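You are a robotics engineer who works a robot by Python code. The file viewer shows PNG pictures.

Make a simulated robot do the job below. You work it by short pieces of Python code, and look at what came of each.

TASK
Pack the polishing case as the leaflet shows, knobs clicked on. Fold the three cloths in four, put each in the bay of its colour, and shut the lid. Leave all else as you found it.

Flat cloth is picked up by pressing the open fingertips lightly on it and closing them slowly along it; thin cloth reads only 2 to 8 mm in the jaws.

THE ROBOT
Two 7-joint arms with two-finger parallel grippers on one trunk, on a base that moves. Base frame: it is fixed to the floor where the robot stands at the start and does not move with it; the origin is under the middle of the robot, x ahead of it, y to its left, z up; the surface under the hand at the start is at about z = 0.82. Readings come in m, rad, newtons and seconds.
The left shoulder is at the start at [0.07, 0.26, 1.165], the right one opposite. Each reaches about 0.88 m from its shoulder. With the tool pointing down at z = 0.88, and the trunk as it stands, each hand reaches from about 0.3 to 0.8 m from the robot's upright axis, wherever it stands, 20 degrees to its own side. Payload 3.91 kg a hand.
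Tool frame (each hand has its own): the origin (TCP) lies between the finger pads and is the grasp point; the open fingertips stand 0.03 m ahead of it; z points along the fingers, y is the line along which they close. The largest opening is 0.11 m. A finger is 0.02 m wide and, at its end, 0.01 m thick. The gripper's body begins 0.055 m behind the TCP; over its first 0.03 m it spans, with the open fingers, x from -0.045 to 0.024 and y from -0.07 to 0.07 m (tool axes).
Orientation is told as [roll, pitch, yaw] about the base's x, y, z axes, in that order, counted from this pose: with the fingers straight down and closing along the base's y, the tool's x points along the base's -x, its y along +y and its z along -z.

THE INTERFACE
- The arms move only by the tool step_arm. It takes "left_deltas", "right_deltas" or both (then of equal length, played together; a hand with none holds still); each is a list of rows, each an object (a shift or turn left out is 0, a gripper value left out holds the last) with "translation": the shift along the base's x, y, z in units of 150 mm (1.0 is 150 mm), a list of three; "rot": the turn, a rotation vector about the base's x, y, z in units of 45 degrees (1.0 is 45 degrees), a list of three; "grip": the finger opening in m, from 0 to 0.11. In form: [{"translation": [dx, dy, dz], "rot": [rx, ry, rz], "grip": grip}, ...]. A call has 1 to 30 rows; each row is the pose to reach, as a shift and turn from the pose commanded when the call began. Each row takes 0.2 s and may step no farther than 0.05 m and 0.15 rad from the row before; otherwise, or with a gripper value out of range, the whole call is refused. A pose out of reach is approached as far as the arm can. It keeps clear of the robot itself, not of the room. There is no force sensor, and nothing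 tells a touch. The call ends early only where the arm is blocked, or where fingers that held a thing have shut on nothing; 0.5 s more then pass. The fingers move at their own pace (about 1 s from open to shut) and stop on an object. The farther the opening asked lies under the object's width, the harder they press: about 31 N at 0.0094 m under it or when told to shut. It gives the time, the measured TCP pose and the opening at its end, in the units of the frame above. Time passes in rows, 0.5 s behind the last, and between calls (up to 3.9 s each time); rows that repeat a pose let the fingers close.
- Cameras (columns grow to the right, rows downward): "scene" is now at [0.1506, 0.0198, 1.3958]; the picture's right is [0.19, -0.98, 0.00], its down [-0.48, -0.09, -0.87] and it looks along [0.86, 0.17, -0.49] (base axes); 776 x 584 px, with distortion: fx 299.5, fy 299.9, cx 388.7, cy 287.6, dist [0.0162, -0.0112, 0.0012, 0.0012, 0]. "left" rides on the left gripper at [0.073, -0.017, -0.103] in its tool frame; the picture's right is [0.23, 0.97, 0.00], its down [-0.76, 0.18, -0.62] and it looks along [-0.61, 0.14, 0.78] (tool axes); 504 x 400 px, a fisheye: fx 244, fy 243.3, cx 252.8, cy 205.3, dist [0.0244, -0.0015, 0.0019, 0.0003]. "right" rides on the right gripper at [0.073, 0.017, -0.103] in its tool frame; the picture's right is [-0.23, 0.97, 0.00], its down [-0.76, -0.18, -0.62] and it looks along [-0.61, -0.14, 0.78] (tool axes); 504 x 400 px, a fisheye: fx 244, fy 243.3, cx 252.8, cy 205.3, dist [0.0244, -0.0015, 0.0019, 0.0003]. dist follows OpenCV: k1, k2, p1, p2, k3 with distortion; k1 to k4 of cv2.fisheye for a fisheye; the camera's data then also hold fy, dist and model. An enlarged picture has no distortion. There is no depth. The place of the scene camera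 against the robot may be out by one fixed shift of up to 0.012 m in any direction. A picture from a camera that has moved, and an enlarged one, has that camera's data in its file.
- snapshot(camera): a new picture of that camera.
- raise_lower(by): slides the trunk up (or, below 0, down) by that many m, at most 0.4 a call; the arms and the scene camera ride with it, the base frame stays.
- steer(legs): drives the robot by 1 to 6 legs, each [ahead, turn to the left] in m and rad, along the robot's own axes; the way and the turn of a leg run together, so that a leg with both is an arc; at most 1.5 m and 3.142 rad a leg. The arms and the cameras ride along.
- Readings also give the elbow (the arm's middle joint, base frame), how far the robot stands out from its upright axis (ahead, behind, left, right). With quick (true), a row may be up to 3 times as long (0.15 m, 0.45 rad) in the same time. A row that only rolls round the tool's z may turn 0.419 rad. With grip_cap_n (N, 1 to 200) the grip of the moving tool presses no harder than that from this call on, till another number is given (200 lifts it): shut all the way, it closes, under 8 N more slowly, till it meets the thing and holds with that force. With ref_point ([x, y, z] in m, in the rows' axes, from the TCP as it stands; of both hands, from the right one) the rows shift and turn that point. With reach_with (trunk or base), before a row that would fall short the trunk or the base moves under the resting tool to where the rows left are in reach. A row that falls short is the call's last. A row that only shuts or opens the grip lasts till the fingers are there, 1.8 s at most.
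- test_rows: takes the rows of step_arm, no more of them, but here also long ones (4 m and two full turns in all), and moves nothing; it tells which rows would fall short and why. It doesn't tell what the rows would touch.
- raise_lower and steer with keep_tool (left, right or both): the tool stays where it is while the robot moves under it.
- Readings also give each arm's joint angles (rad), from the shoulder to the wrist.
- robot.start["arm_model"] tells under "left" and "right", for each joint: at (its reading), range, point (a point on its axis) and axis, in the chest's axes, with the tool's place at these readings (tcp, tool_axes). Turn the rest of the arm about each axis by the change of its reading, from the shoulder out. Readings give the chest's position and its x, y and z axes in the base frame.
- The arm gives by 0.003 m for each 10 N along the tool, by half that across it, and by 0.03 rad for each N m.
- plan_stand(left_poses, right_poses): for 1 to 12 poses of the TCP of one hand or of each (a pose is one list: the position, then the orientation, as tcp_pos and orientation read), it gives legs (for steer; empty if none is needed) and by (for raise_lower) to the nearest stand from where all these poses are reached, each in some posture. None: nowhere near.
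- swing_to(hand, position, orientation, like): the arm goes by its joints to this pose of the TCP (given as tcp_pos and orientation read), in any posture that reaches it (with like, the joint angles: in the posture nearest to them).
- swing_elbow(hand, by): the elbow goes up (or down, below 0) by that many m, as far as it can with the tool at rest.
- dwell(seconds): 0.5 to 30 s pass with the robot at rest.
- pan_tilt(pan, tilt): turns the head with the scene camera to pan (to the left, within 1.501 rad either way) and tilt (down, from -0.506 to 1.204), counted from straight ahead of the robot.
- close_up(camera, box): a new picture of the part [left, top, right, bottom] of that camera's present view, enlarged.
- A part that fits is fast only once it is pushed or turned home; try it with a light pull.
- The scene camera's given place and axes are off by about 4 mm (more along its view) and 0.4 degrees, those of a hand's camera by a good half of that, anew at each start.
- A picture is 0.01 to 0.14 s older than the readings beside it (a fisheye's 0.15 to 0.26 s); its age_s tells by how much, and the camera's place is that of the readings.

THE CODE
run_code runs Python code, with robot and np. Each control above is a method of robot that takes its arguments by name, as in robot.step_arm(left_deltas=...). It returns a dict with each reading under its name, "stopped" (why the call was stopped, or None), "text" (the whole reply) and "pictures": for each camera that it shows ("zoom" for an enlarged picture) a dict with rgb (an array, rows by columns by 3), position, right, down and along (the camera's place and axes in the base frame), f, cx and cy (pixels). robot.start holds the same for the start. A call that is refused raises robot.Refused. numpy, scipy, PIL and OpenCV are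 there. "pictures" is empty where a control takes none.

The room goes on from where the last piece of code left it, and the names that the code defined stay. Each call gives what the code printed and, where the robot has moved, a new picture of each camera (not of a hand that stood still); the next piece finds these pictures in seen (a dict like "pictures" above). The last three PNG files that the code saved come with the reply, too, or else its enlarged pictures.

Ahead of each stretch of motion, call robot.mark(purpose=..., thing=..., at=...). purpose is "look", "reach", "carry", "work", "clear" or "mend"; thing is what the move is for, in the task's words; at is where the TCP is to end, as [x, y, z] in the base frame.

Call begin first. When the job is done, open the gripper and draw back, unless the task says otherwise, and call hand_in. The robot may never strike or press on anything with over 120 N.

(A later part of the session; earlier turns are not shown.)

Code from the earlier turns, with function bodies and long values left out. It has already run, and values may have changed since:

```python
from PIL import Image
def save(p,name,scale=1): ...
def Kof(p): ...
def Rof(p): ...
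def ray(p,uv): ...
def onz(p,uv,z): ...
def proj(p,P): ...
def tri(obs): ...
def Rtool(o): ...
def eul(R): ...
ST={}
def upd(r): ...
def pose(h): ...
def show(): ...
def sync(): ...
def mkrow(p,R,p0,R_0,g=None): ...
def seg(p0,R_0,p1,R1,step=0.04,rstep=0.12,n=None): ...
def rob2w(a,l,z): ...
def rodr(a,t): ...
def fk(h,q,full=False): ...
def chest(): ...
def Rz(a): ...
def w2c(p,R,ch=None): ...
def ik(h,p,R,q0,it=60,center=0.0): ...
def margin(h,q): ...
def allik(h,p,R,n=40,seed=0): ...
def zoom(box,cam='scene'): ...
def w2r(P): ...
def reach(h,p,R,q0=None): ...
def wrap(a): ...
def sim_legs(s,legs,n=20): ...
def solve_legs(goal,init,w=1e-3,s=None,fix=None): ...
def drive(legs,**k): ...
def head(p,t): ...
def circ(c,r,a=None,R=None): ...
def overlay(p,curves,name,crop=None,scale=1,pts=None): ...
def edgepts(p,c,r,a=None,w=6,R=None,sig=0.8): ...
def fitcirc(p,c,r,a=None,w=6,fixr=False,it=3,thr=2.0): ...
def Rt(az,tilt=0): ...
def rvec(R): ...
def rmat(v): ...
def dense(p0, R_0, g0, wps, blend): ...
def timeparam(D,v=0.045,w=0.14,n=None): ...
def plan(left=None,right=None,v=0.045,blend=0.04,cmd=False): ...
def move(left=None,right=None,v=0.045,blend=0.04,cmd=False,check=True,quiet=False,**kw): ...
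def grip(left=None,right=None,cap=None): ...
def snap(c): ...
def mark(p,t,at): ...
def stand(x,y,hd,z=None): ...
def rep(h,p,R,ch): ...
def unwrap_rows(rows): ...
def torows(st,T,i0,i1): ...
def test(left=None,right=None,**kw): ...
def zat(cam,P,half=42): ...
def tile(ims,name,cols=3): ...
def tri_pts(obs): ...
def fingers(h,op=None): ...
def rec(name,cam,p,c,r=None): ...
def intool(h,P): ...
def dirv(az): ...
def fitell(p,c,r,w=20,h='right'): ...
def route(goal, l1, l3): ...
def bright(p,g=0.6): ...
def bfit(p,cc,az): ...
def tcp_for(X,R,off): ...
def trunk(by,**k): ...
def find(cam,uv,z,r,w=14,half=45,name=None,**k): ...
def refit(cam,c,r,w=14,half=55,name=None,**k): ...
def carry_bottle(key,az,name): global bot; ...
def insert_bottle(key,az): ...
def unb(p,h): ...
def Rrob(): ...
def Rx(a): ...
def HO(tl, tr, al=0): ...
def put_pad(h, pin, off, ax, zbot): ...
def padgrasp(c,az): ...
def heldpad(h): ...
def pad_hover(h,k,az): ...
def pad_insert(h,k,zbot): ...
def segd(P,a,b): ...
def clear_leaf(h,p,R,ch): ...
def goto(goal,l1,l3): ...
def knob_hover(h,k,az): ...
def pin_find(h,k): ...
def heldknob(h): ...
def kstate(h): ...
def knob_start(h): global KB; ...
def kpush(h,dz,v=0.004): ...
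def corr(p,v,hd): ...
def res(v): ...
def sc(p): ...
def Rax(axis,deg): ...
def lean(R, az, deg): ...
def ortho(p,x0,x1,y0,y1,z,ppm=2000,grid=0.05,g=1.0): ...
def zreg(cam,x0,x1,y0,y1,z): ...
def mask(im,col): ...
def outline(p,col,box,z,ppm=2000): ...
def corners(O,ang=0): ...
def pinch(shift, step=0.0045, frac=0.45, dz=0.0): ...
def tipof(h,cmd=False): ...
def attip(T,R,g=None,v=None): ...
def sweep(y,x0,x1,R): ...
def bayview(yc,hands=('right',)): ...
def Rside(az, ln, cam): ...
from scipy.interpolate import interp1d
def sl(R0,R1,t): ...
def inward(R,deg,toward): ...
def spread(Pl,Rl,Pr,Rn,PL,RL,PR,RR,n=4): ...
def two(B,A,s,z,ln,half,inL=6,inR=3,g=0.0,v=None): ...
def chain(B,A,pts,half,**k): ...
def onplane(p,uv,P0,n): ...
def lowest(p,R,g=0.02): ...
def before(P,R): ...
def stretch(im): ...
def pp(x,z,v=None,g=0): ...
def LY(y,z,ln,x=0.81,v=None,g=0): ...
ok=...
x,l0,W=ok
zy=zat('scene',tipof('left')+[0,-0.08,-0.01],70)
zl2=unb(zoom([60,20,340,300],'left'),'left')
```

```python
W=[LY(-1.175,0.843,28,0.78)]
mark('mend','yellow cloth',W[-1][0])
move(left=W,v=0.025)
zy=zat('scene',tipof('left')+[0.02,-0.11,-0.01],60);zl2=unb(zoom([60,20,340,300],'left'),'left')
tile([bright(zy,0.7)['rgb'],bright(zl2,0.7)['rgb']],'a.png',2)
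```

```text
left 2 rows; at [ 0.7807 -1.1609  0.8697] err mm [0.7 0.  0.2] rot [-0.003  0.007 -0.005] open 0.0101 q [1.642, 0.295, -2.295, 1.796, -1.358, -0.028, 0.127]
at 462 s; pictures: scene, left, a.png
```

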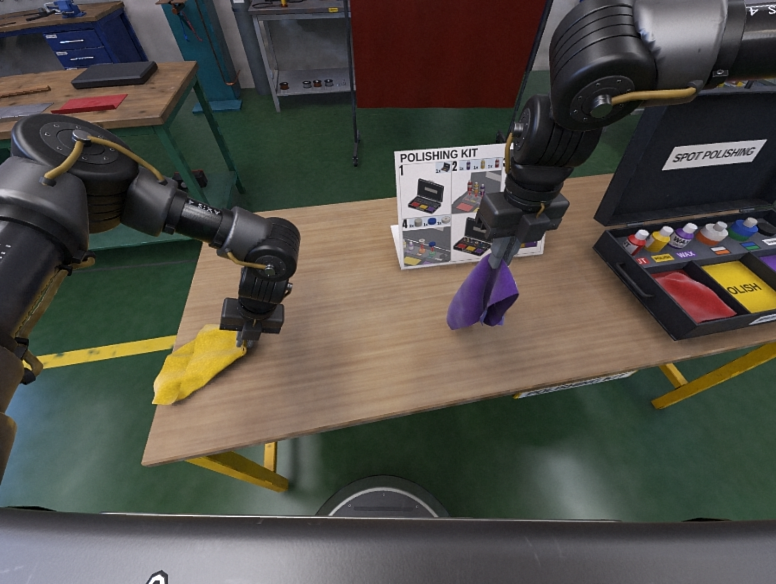

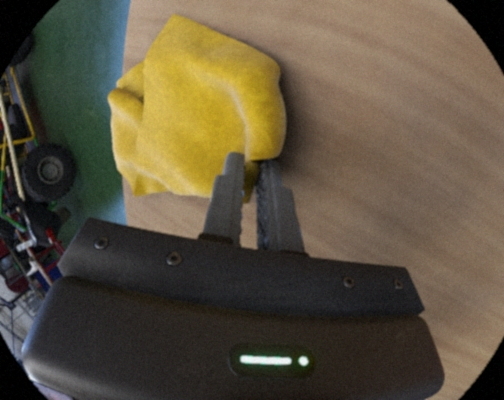

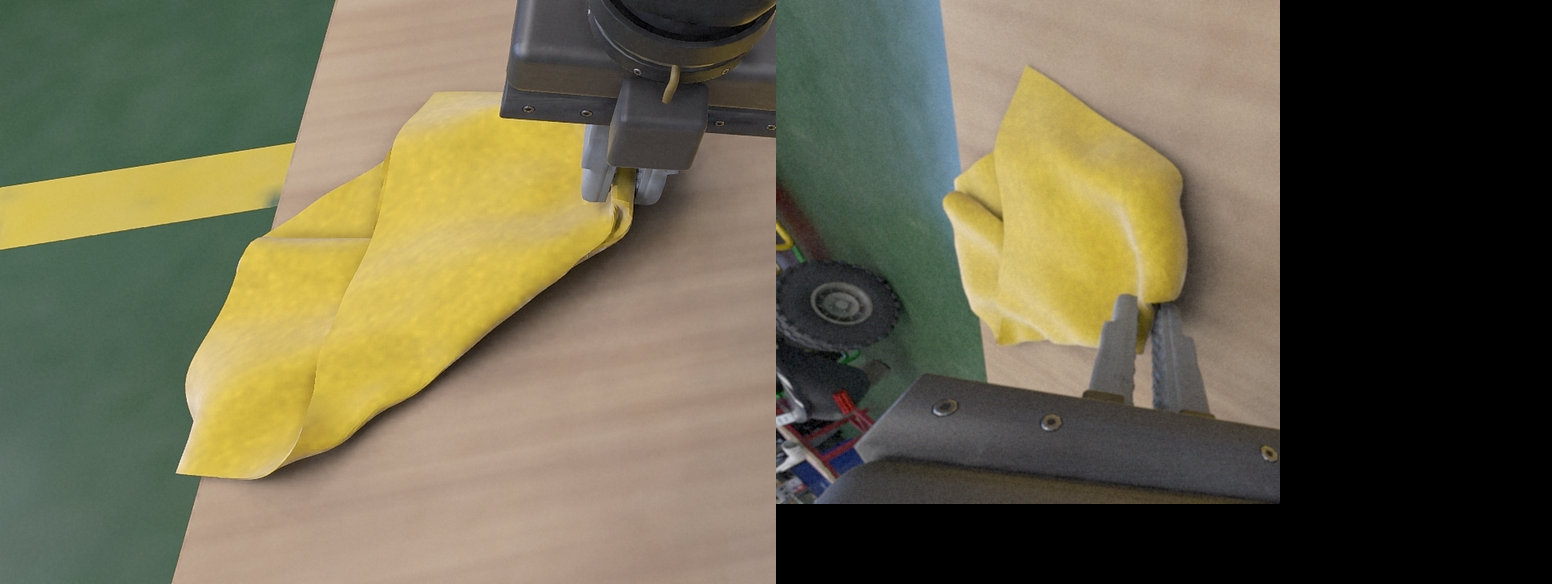

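```python
pl,Rl=pose('left');pr,Rr=pose('right')
K=np.array([0.9098,-0.6891,0.9522]);off=Rz(np.radians(-42))@(K-tipof('right'))
for Ks,az in (([0.735,-0.85,1.02],135),([0.73,-0.86,1.02],133),([0.72,-0.86,1.01],130)):
    Ks=np.array(Ks);Rn=Rt(138);Rw=[attip(Ks-off,Rn,0)]
    RG=Rt(az,84);T=Ks+0.02*dirv(az)+[0,0,0.018];P=T-0.03*RG[:,2];pre=P-0.075*RG[:,2]
    Lw=[(pl-0.04*Rl[:,2],Rl,0.028,0.02),(np.array([0.74,-1.07,0.99]),Rt(155,35),0.04,None),(pre,RG,0.04,None)]
    t=test(left=Lw+[(P,RG,0.04,None)],right=Rw)[1];t2=test(left=Lw,right=Rw,v=0.04)[1];print(Ks,az,t[:200],t2[:200])
    if 'every' in t and 'every' in t2: break
else: raise RuntimeError
mark('clear','yellow cloth',Lw[0][0])
grip(left=0.028)
mark('mend','purple cloth',pre)
move(left=Lw,right=Rw,v=0.04)
```

```text
[ 0.735 -0.85   1.02 ] 135 every row is in reach every row is in reach
left opening 0.0281 None
left 17 rows; at [ 0.7944 -0.9102  1.0494] err mm [-0.3 -0.5  0.4] rot [-0.005 -0.002 -0.001] open 0.04 q [0.382, 0.435, -0.983, 2.316, 0.403, -0.866, -2.843]
right 17 rows; at [ 0.7094 -0.7999  1.168 ] err mm [-0.1  0.   0.3] rot [ 0.001 -0.001  0.005] open 0.0094 q [2.14, -0.134, -2.183, 1.056, -1.26, 0.822, 0.07]
at 469 s; pictures: scene, right, left
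```

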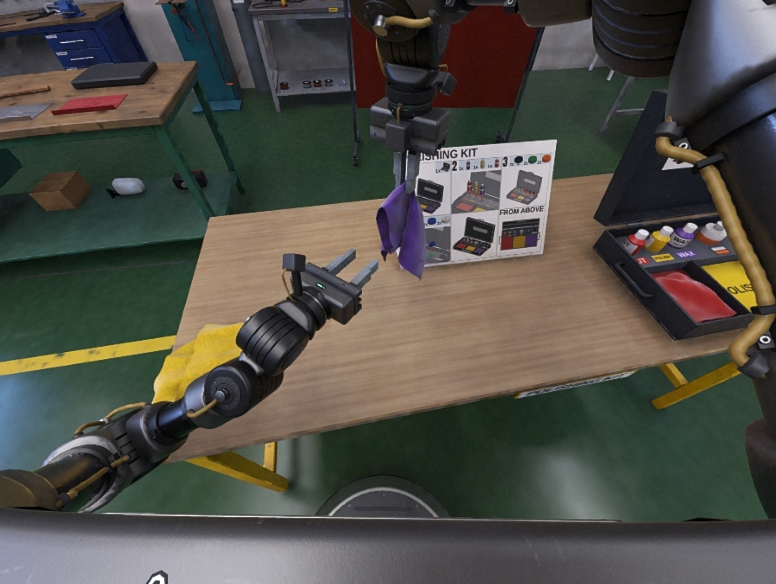

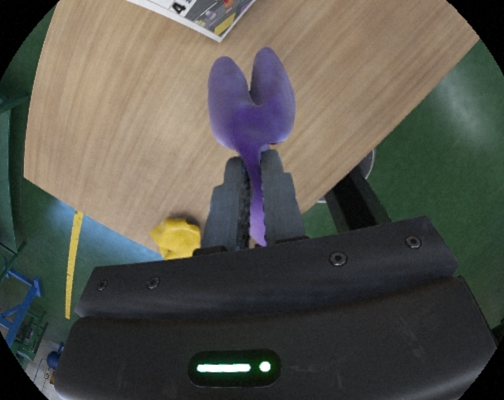

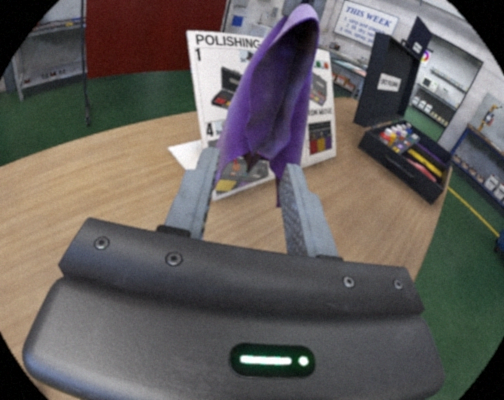

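```python
zs=sc(zoom([350,175,460,290],'scene'));zl=unb(zoom([190,70,340,220],'left'),'left')
Image.fromarray(bright(zs,0.55)['rgb']).save('a.png');Image.fromarray(bright(zl,0.55)['rgb']).resize((1008,1008),Image.LANCZOS).save('b.png')
print(proj(zs,Ks),proj(zl,Ks))
```

```text
[272.6999 379.9467] [186.6931 302.5181]
at 471 s; pictures: a.png, b.png
```

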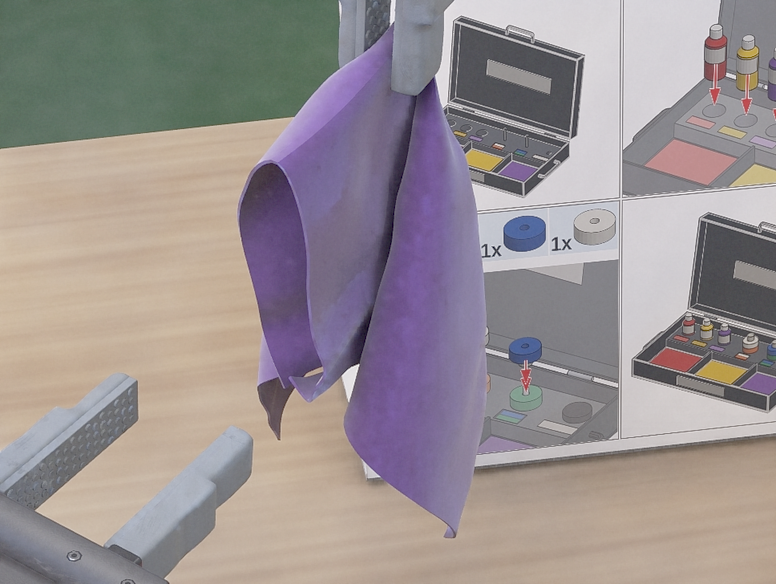

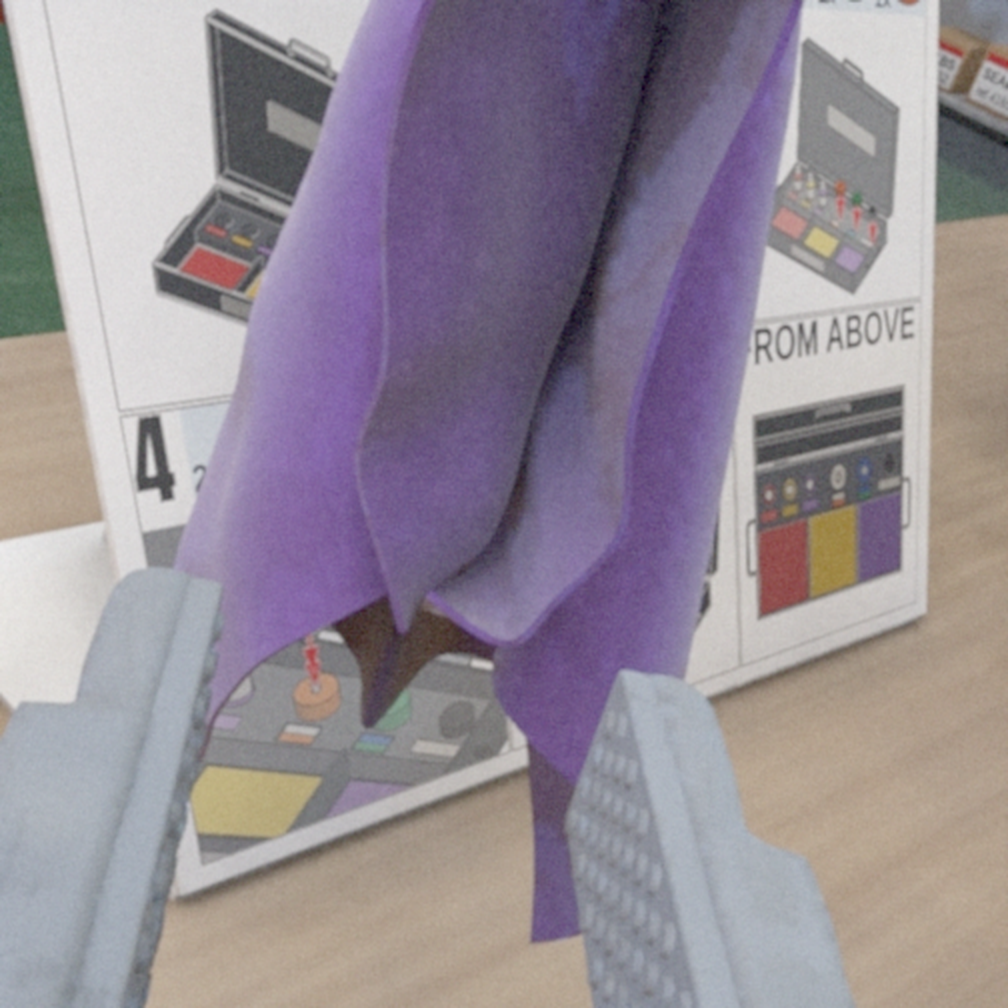

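```python
pl,Rl=pose('left')
def match(pa,ptsA,pb,polyB,ref,tag=''):
    polyB=np.array(polyB,float);tt=np.linspace(0,len(polyB)-1,500);D=interp1d(np.arange(len(polyB)),polyB,axis=0)(tt);out=[]
    for uv in ptsA:
        best=min(((tri([(pa,uv),(pb,w)]),w) for w in D),key=lambda a:a[0][1][0]);X=best[0][0];out.append(X)
        print(tag,uv,X.round(4),'e',round(best[0][1][0],4),best[1].round(0),'tool',(ref[1].T@(X-ref[0])).round(4))
    return np.array(out)
X,e=tri([(zs,(283,387)),(zl,(201.5,315))]);print(X,e,Rl.T@(X-pl))
eL=np.array([(403,630),(385,570),(365,510),(360,460),(380,390),(387,300),(386,180),(400,90),(425,0)])/2
eR=np.array([(430,597),(500,642),(550,610),(610,540),(627,480),(640,390),(690,230),(790,10)])/2
match(zs,[(274,365),(265,335),(258,300),(248,265),(240,230)],zl,eL,(pl,Rl),'K1')
match(zs,[(291,378),(311,400),(322,375),(313,340),(309,300),(306,250)],zl,eR,(pl,Rl),'K2');
```

```text
[ 0.7382 -0.8464  1.0174] [0.0007133436727641293, 0.000713343672764072] [-0.0225  0.0053  0.0878]
K1 (274, 365) [ 0.7337 -0.8492  1.0268] e 0.0 [191. 279.] tool [-0.013   0.0002  0.088 ]
K1 (265, 335) [ 0.7285 -0.8517  1.0385] e 0.0 [181. 235.] tool [-0.0012 -0.0052  0.0887]
K1 (258, 300) [ 0.7301 -0.8545  1.0584] e 0.0 [192. 169.] tool [ 0.0182 -0.0061  0.0834]
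K1 (248, 265) [ 0.7289 -0.8578  1.0749] e 0.0 [193. 101.] tool [ 0.0345 -0.0094  0.0801]
K1 (240, 230) [ 0.731  -0.8608  1.0934] e 0.0 [208.  17.] tool [ 0.0525 -0.01    0.0745]
K2 (291, 378) [ 0.7687 -0.8498  1.0529] e 0.0 [307. 262.] tool [0.0101 0.0245 0.0601]
K2 (311, 400) [ 0.753  -0.8384  1.0239] e 0.0 [260. 315.] tool [-0.0166  0.0215  0.0824]
K2 (322, 375) [ 0.7606 -0.8361  1.044 ] e 0.0 [306. 265.] tool [0.0031 0.0284 0.0765]
K2 (313, 340) [ 0.76   -0.8397  1.0619] e 0.0 [319. 203.] tool [0.0206 0.0255 0.0724]
K2 (309, 300) [ 0.7598 -0.8414  1.0814] e 0.0 [342. 124.] tool [0.0399 0.0241 0.0692]
K2 (306, 250) [ 0.7632 -0.8433  1.1066] e 0.0004 [395.   5.] tool [0.0645 0.0251 0.0627]
at 471 s; pictures: none, as the robot has not moved
```

```python
Tg=pl+Rl@np.array([-0.003,-0.002,0.113])
for tl_ in (92,88,84):
    Rg=Rt(135,tl_);w=[attip(Tg-0.05*Rg[:,2],Rg,0.026,0.012),attip(Tg,Rg,0.026,0.02)]
    t=test(left=w)[1];print(tl_,t[:120])
    if 'every row' in t: break
mark('mend','purple cloth',w[-1][0])
move(left=w)
zl=unb(zoom([170,50,340,220],'left'),'left');zs=sc(zoom([350,185,450,290],'scene'))
tile([bright(zs,0.55)['rgb'],bright(zl,0.55)['rgb']],'a.png',2)
```

```text
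92 every row is in reach
left 7 rows; at [ 0.7355 -0.8535  1.0331] err mm [0.5 0.1 0.1] rot [ 0.001 -0.001  0.   ] open 0.0264 q [0.454, 0.318, -0.984, 1.986, 0.372, -0.55, -2.775]
at 473 s; pictures: scene, left, a.png
```

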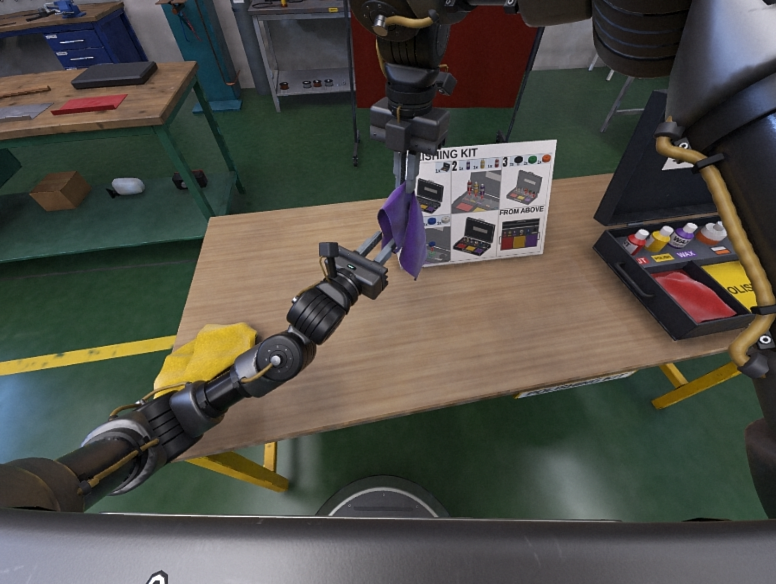

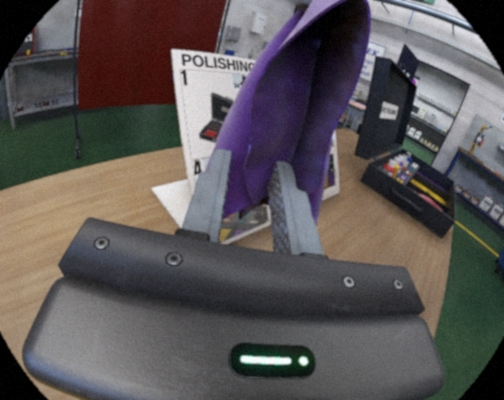

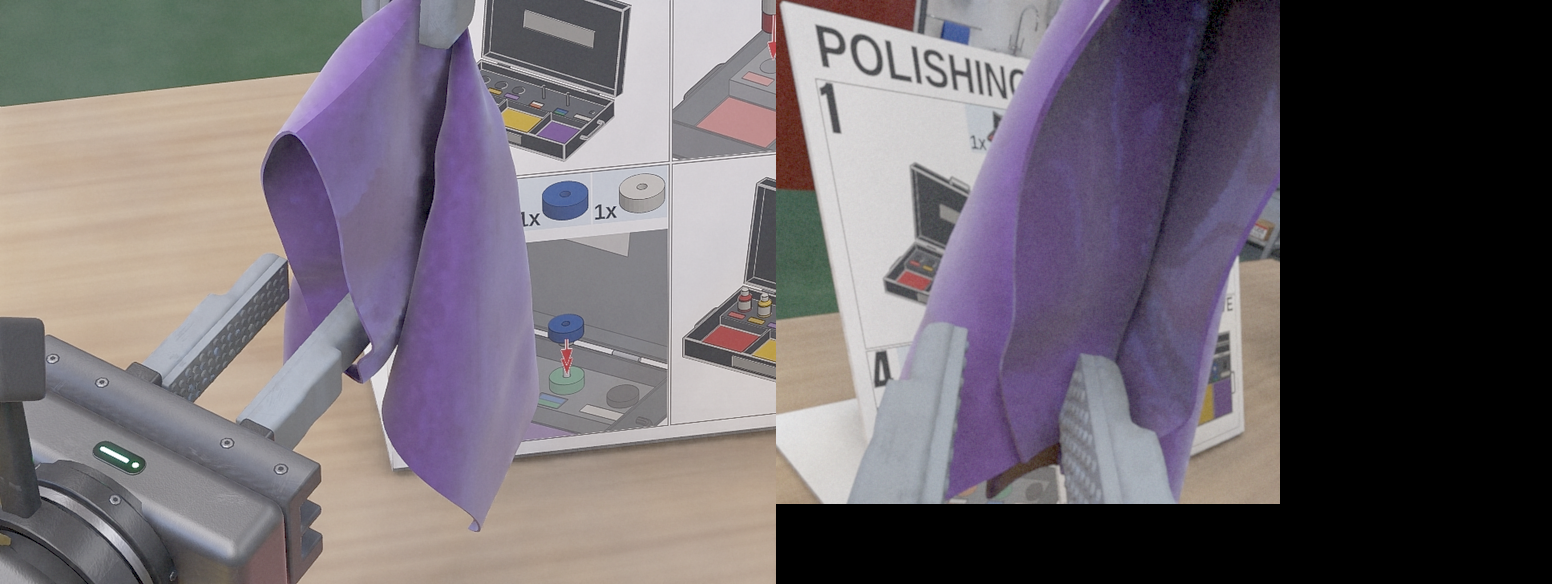

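```python
pl,Rl=pose('left')
eL=[(246,462),(232,420),(225,365),(236,320),(240,250),(244,170),(270,100),(330,0)]
match(zs,[(311,335),(303,315),(295,290),(288,262),(277,230),(266,200)],zl,eL,(pl,Rl),'K1');
```

```text
K1 (311, 335) [ 0.7262 -0.8402  1.0228] e 0.0 [236. 433.] tool [-0.0109  0.0028  0.0156]
K1 (303, 315) [ 0.7238 -0.8427  1.031 ] e 0.0 [230. 402.] tool [-0.0027 -0.0006  0.0158]
K1 (295, 290) [ 0.7218 -0.8452  1.0417] e 0.0 [226. 360.] tool [ 0.0081 -0.0038  0.0159]
K1 (288, 262) [ 0.7233 -0.8479  1.0566] e 0.0 [237. 302.] tool [ 0.023  -0.0046  0.0133]
K1 (277, 230) [ 0.7234 -0.8517  1.0716] e 0.0 [241. 229.] tool [ 0.0382 -0.0072  0.0112]
K1 (266, 200) [ 0.7257 -0.8557  1.087 ] e 0.0 [255. 141.] tool [ 0.0537 -0.0085  0.0073]
at 473 s; pictures: none, as the robot has not moved
```

```python
w=[(pl+Rl@np.array([-0.003,0.006,0.010]),Rl,0.026,0.01)]
mark('mend','purple cloth',w[-1][0])
move(left=w,quiet=True)
grip(left=0.0)
zl=unb(zoom([170,50,340,220],'left'),'left');zs=sc(zoom([350,185,450,290],'scene'))
tile([bright(zs,0.55)['rgb'],bright(zl,0.55)['rgb']],'a.png',2)
```

```text
left opening 0.002 None
at 475 s; pictures: scene, left, a.png
```

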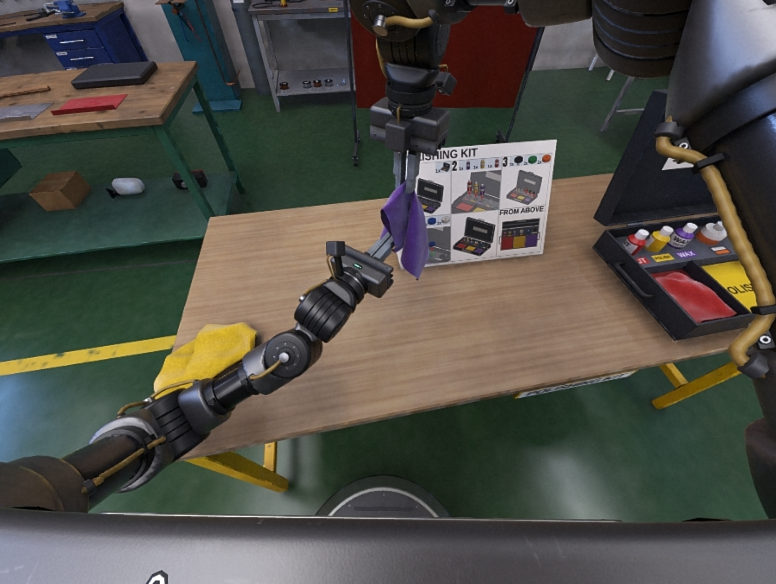

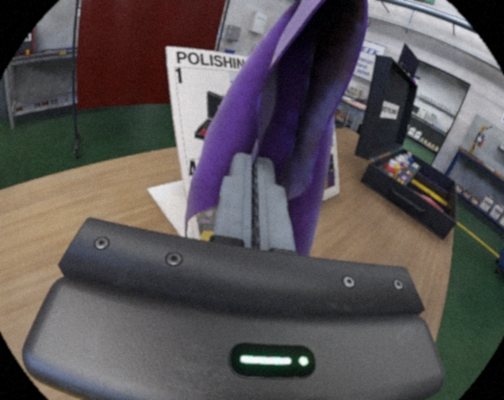

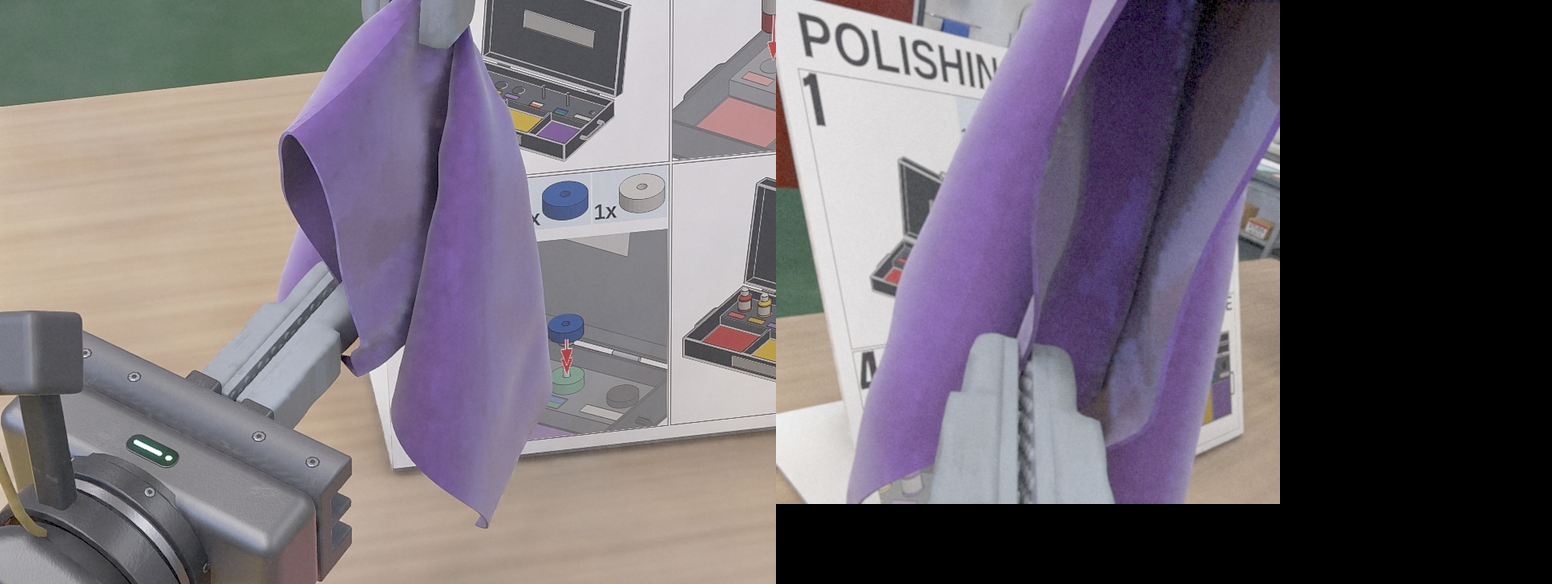

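```python
pl,Rl=pose('left');pr,Rr=pose('right');hd=np.degrees(ST['robot x, y, heading'][2])
PLh=rob2w(0.55,0.07,1.276);RLh=Rside(hd+20,45,'r')
PRv=rob2w(0.53,-0.21,1.06);RRv=Rt(hd+12,38)
Lw=[(pl+[0.01,-0.03,0.02],sl(Rl,RLh,0.15),0,None),((pl+PLh)/2+[0.01,-0.03,0],sl(Rl,RLh,0.55),0,None),(PLh,RLh,0,None)]
Rw=[(pr+[0.02,0.07,0.015],Rr,0.035,None),(pr+[0.07,0.15,-0.02],sl(Rr,RRv,0.4),0.045,None),(PRv,RRv,0.045,None)]
print(PLh,PRv,test(left=Lw,right=Rw,v=0.035))
```

```text
[ 0.7371 -0.9187  1.276 ] [ 0.8203 -0.6506  1.06  ] (13, 'every row is in reach')
at 476 s; pictures: scene
```

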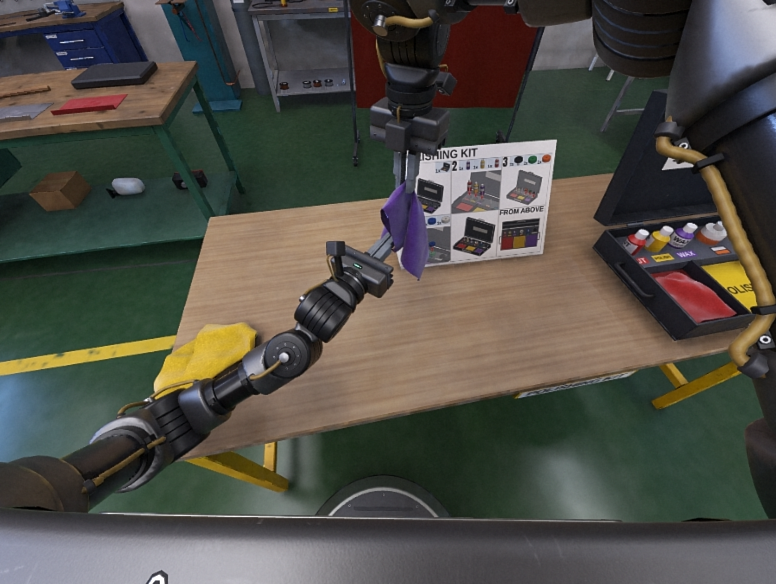

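```python
mark('mend','purple cloth',PLh)
grip(right=0.035)
move(left=Lw,right=Rw,v=0.035)
zs=sc(zoom([290,120,490,340],'scene'));Image.fromarray(bright(zs,0.55)['rgb']).save('a.png')
```

```text
right opening 0.0354 None
left 13 rows; at [ 0.7378 -0.9184  1.2762] err mm [0.7 0.3 0.2] rot [ 0.003 -0.001 -0.003] open 0.002 q [2.546, -0.054, -2.07, 1.834, -1.257, 0.152, -1.061]
right 13 rows; at [ 0.8192 -0.6508  1.0602] err mm [-1.1 -0.2  0.2] rot [ 0.002 -0.    -0.002] open 0.0454 q [2.077, 0.576, -2.19, 2.281, -0.934, -0.536, -0.202]
at 483 s; pictures: scene, right, left, a.png
```

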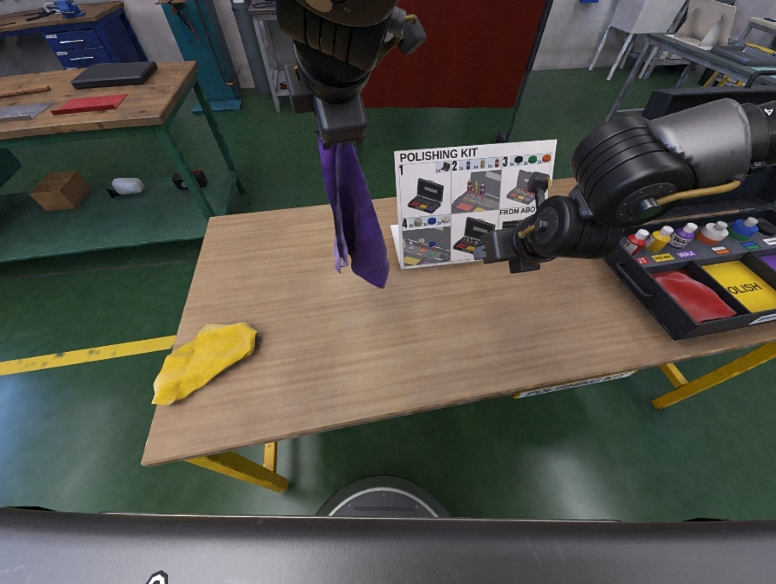

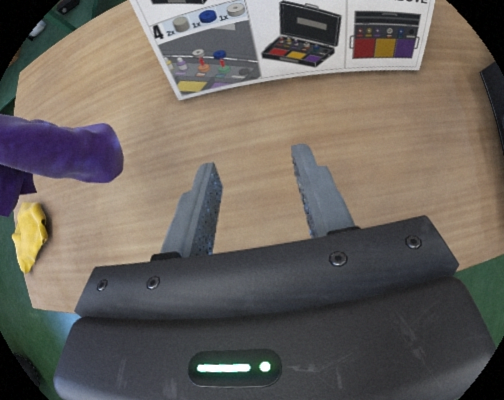

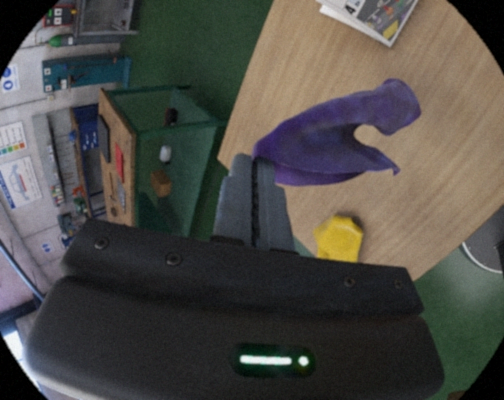

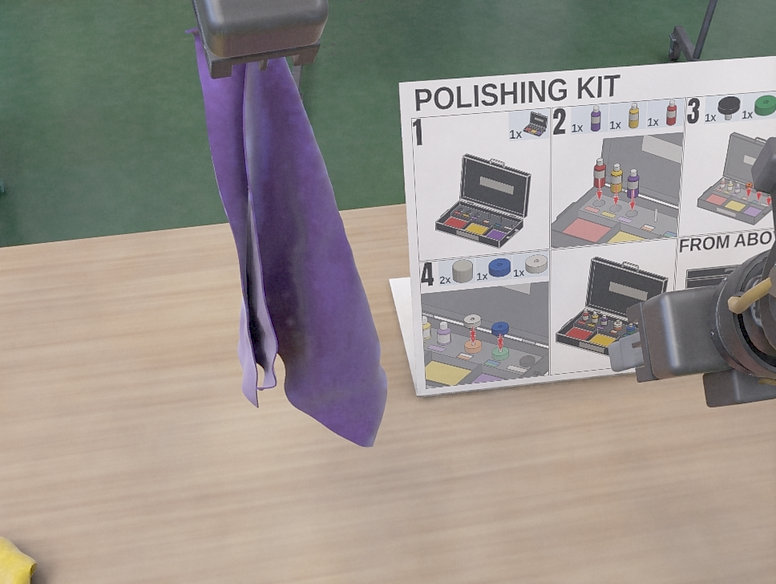

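```python
zs=sc(zoom([315,215,385,295],'scene'));zs1=sc(zoom([300,125,400,235],'scene'));zl=unb(zoom([240,50,440,250],'left'),'left');zr=unb(zoom([0,100,130,230],'right'),'right')
tile([bright(zs,0.5)['rgb'],bright(zs1,0.5)['rgb']],'a.png',2)
Image.fromarray(bright(zl,0.45)['rgb']).resize((1008,1008),Image.LANCZOS).save('b.png');Image.fromarray(bright(zr,0.45)['rgb']).save('c.png')
```

```text
at 486 s; pictures: a.png, b.png, c.png
```

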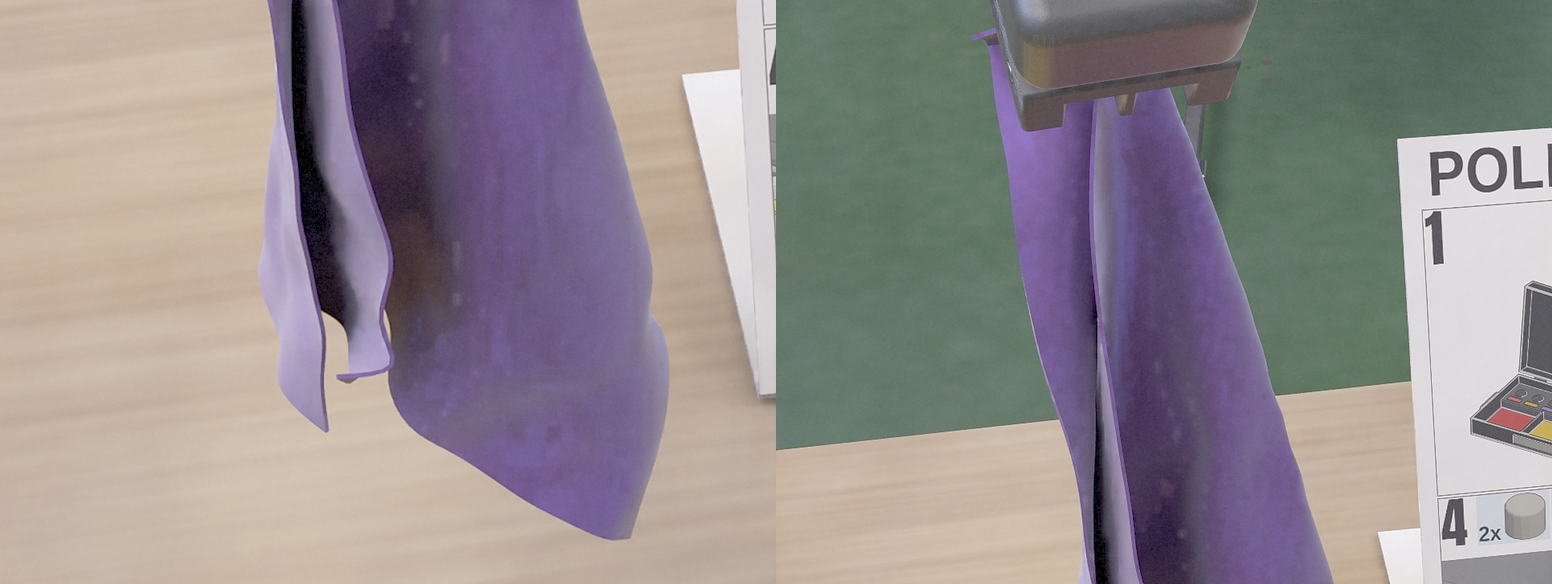

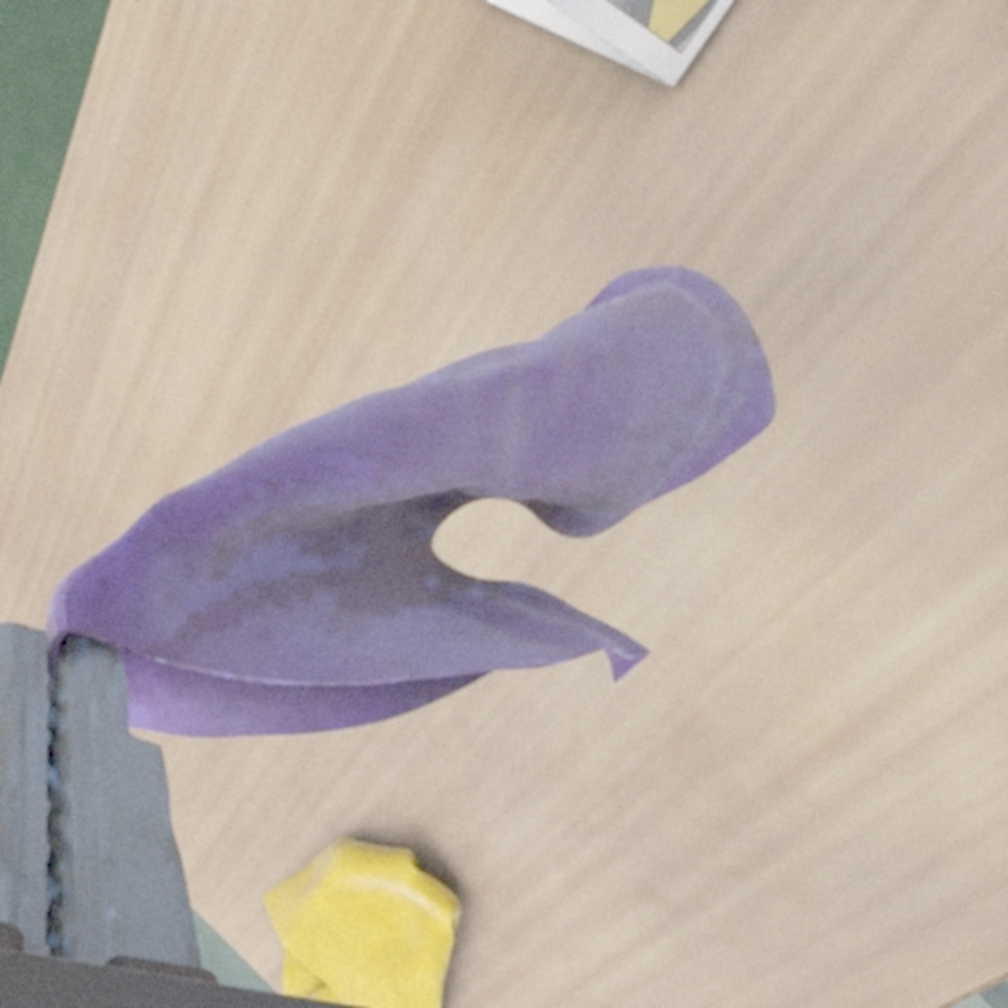

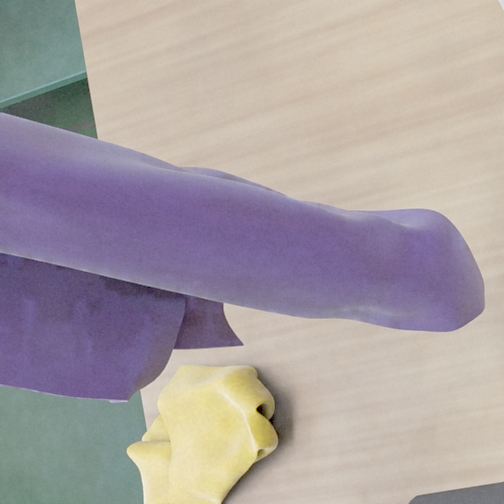

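```python
pr,Rr=pose('right');I=(np.zeros(3),np.eye(3))
print('B tip',tri([(zs,(338,377)),(zl,(308,341))]));print('B knee',tri([(zs,(391,368)),(zl,(324,326)),(zr,(127,401))]))
print('A tip',tri([(zs,(326,432)),(zr,(243,346))]))
eB=[(127,402),(110,399),(80,397),(40,392),(0,385)]
match(zs,[(388,340),(383,315),(390,270),(380,220),(360,160),(347,80),(338,10)],zr,eB,I,'B')
eA=[(243,346),(210,347),(175,349),(140,352),(100,352)]
match(zs,[(324,390),(324,330),(312,270)],zr,eA,I,'A')
lB=np.array([(648,653),(610,630),(560,598),(520,583),(470,577),(437,555),(440,520),(480,499),(530,505),(580,536)])/2
match(zr,[(140,390),(160,372),(175,340),(185,300)],zl,lB,I,'Blow');
```

```text
B tip (array([ 0.7833, -0.9338,  1.0395]), [0.0007895176405982175, 0.0007895176405980633])
B knee (array([ 0.7843, -0.9206,  1.0419]), [0.0013827029448721605, 0.0008121075459778382, 0.000693136069298375])
A tip (array([ 0.7535, -0.9388,  0.9872]), [0.0006915654605618206, 0.0006915654605618854])
B (388, 340) [ 0.7825 -0.9194  1.0487] e 0.0 [105. 399.] tool [ 0.7825 -0.9194  1.0487]
B (383, 315) [ 0.7808 -0.9198  1.056 ] e 0.0 [ 75. 396.] tool [ 0.7808 -0.9198  1.056 ]
B (390, 270) [ 0.7778 -0.9165  1.068 ] e 0.0 [ 25. 389.] tool [ 0.7778 -0.9165  1.068 ]
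B (380, 220) [ 0.7735 -0.9165  1.0758] e 0.0037 [  0. 385.] tool [ 0.7735 -0.9165  1.0758]
B (360, 160) [ 0.7687 -0.9176  1.0815] e 0.0112 [  0. 385.] tool [ 0.7687 -0.9176  1.0815]
B (347, 80) [ 0.7639 -0.9158  1.0903] e 0.0206 [  0. 385.] tool [ 0.7639 -0.9158  1.0903]
B (338, 10) [ 0.7603 -0.9135  1.0984] e 0.0285 [  0. 385.] tool [ 0.7603 -0.9135  1.0984]
A (324, 390) [ 0.7548 -0.9373  1.0046] e 0.0 [205. 347.] tool [ 0.7548 -0.9373  1.0046]
A (324, 330) [ 0.7587 -0.9346  1.0314] e 0.0 [131. 352.] tool [ 0.7587 -0.9346  1.0314]
A (312, 270) [ 0.756  -0.9343  1.0444] e 0.0047 [100. 352.] tool [ 0.756  -0.9343  1.0444]
Blow (140, 390) [ 0.7788 -0.9229  1.0371] e 0.0 [316. 322.] tool [ 0.7788 -0.9229  1.0371]
Blow (160, 372) [ 0.7702 -0.9252  1.0288] e 0.0001 [305. 315.] tool [ 0.7702 -0.9252  1.0288]
Blow (175, 340) [ 0.7539 -0.9272  1.0208] e 0.0 [284. 302.] tool [ 0.7539 -0.9272  1.0208]
Blow (185, 300) [ 0.7394 -0.9064  1.0267] e 0.0 [285. 265.] tool [ 0.7394 -0.9064  1.0267]
at 486 s; pictures: none, as the robot has not moved
```

```python
pl,Rl=pose('left');pr,Rr=pose('right')
Kb=np.array([0.7805,-0.9195,1.059])
for sh,yw in (([0,0,0],0),([-0.03,0.04,0],5),([-0.045,0.075,0],8)):
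  for az,tl in ((195+yw,75),(200+yw,75)):
    Kn=pl+sh+Rz(np.radians(yw))@(Kb-pl)
    RG=Rt(az,tl);T=Kn+0.023*RG[:,2];P=T-0.03*RG[:,2];pre=P-0.06*RG[:,2]
    Rw=[((pr+pre)/2+[-0.04,0,0],sl(Rr,RG,0.55),0.03,None),(pre,RG,0.03,None),(P,RG,0.03,None)]
    print(sh,az,test(right=Rw,left=[(pl+sh,Rz(np.radians(yw))@Rl,0,None)],v=0.035)[1][:200])
```

```text
[0, 0, 0] 195 right hand would fall short: row 6, 7, 8, 9, 10 (row 6: the arm would meet the robot's body; short by 0.009 m and 0.017 rad; another posture of the arm reaches the last pose; with reach_with the robot
[0, 0, 0] 200 right hand would fall short: row 7, 8, 9, 10 (row 7: the arm would meet the robot's body; short by 0.031 m and 0.07 rad; another posture of the arm reaches the last pose; with reach_with the robot loo
[-0.03, 0.04, 0] 200 every row is in reach
[-0.03, 0.04, 0] 205 every row is in reach
[-0.045, 0.075, 0] 203 left hand would fall short: row 8 (row 8: the arm would meet the robot's body; short by 0.011 m and 0.017 rad; the last pose is in reach with the trunk moved by 0.1 m; with reach_with the robot looks 
[-0.045, 0.075, 0] 208 left hand would fall short: row 8 (row 8: the arm would meet the robot's body; short by 0.011 m and 0.017 rad; the last pose is in reach with the trunk moved by 0.1 m; with reach_with the robot looks
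at 486 s; pictures: scene
```

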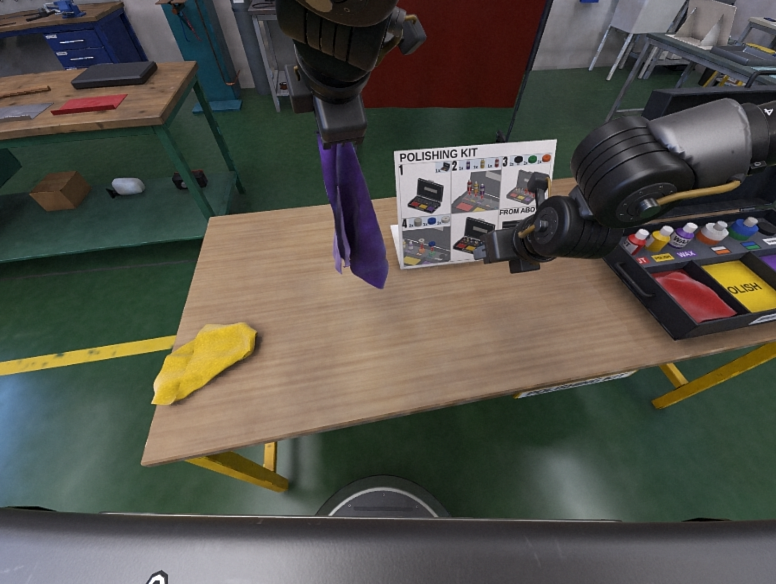

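```python
sh=np.array([-0.03,0.04,0]);yw=5;az,tl=202,75
Kn=pl+sh+Rz(np.radians(yw))@(Kb-pl)
RG=Rt(az,tl);T=Kn+0.023*RG[:,2];P=T-0.03*RG[:,2];pre=P-0.06*RG[:,2]
Rw=[((pr+pre)/2+[-0.02,0,0],sl(Rr,RG,0.55),0.03,None),(pre,RG,0.03,None)]
mark('mend','purple cloth',pre)
move(right=Rw,left=[(pl+sh,Rz(np.radians(yw))@Rl,0,None)],v=0.035)
zs=zat('scene',Kn,36);zs=sc(zs);zr=unb(zoom([170,40,340,210],'right'),'right');zl=unb(zoom([300,70,460,230],'left'),'left')
Image.fromarray(bright(zs,0.5)['rgb']).save('a.png');Image.fromarray(bright(zr,0.5)['rgb']).resize((1008,1008),Image.LANCZOS).save('b.png');Image.fromarray(bright(zl,0.45)['rgb']).save('c.png')
```

```text
left 7 rows; at [ 0.7079 -0.8783  1.2764] err mm [0.1 0.1 0.2] rot [ 0.002 -0.002 -0.003] open 0.002 q [2.484, -0.187, -2.129, 1.557, -1.278, 0.225, -1.134]
right 7 rows; at [ 0.8114 -0.8508  1.0762] err mm [ 1.   0.7 -0.1] rot [-0.002 -0.003  0.001] open 0.0294 q [0.777, 0.459, -1.253, 2.34, 0.279, -1.189, -2.429]
at 489 s; pictures: scene, right, left, a.png, b.png, c.png
```

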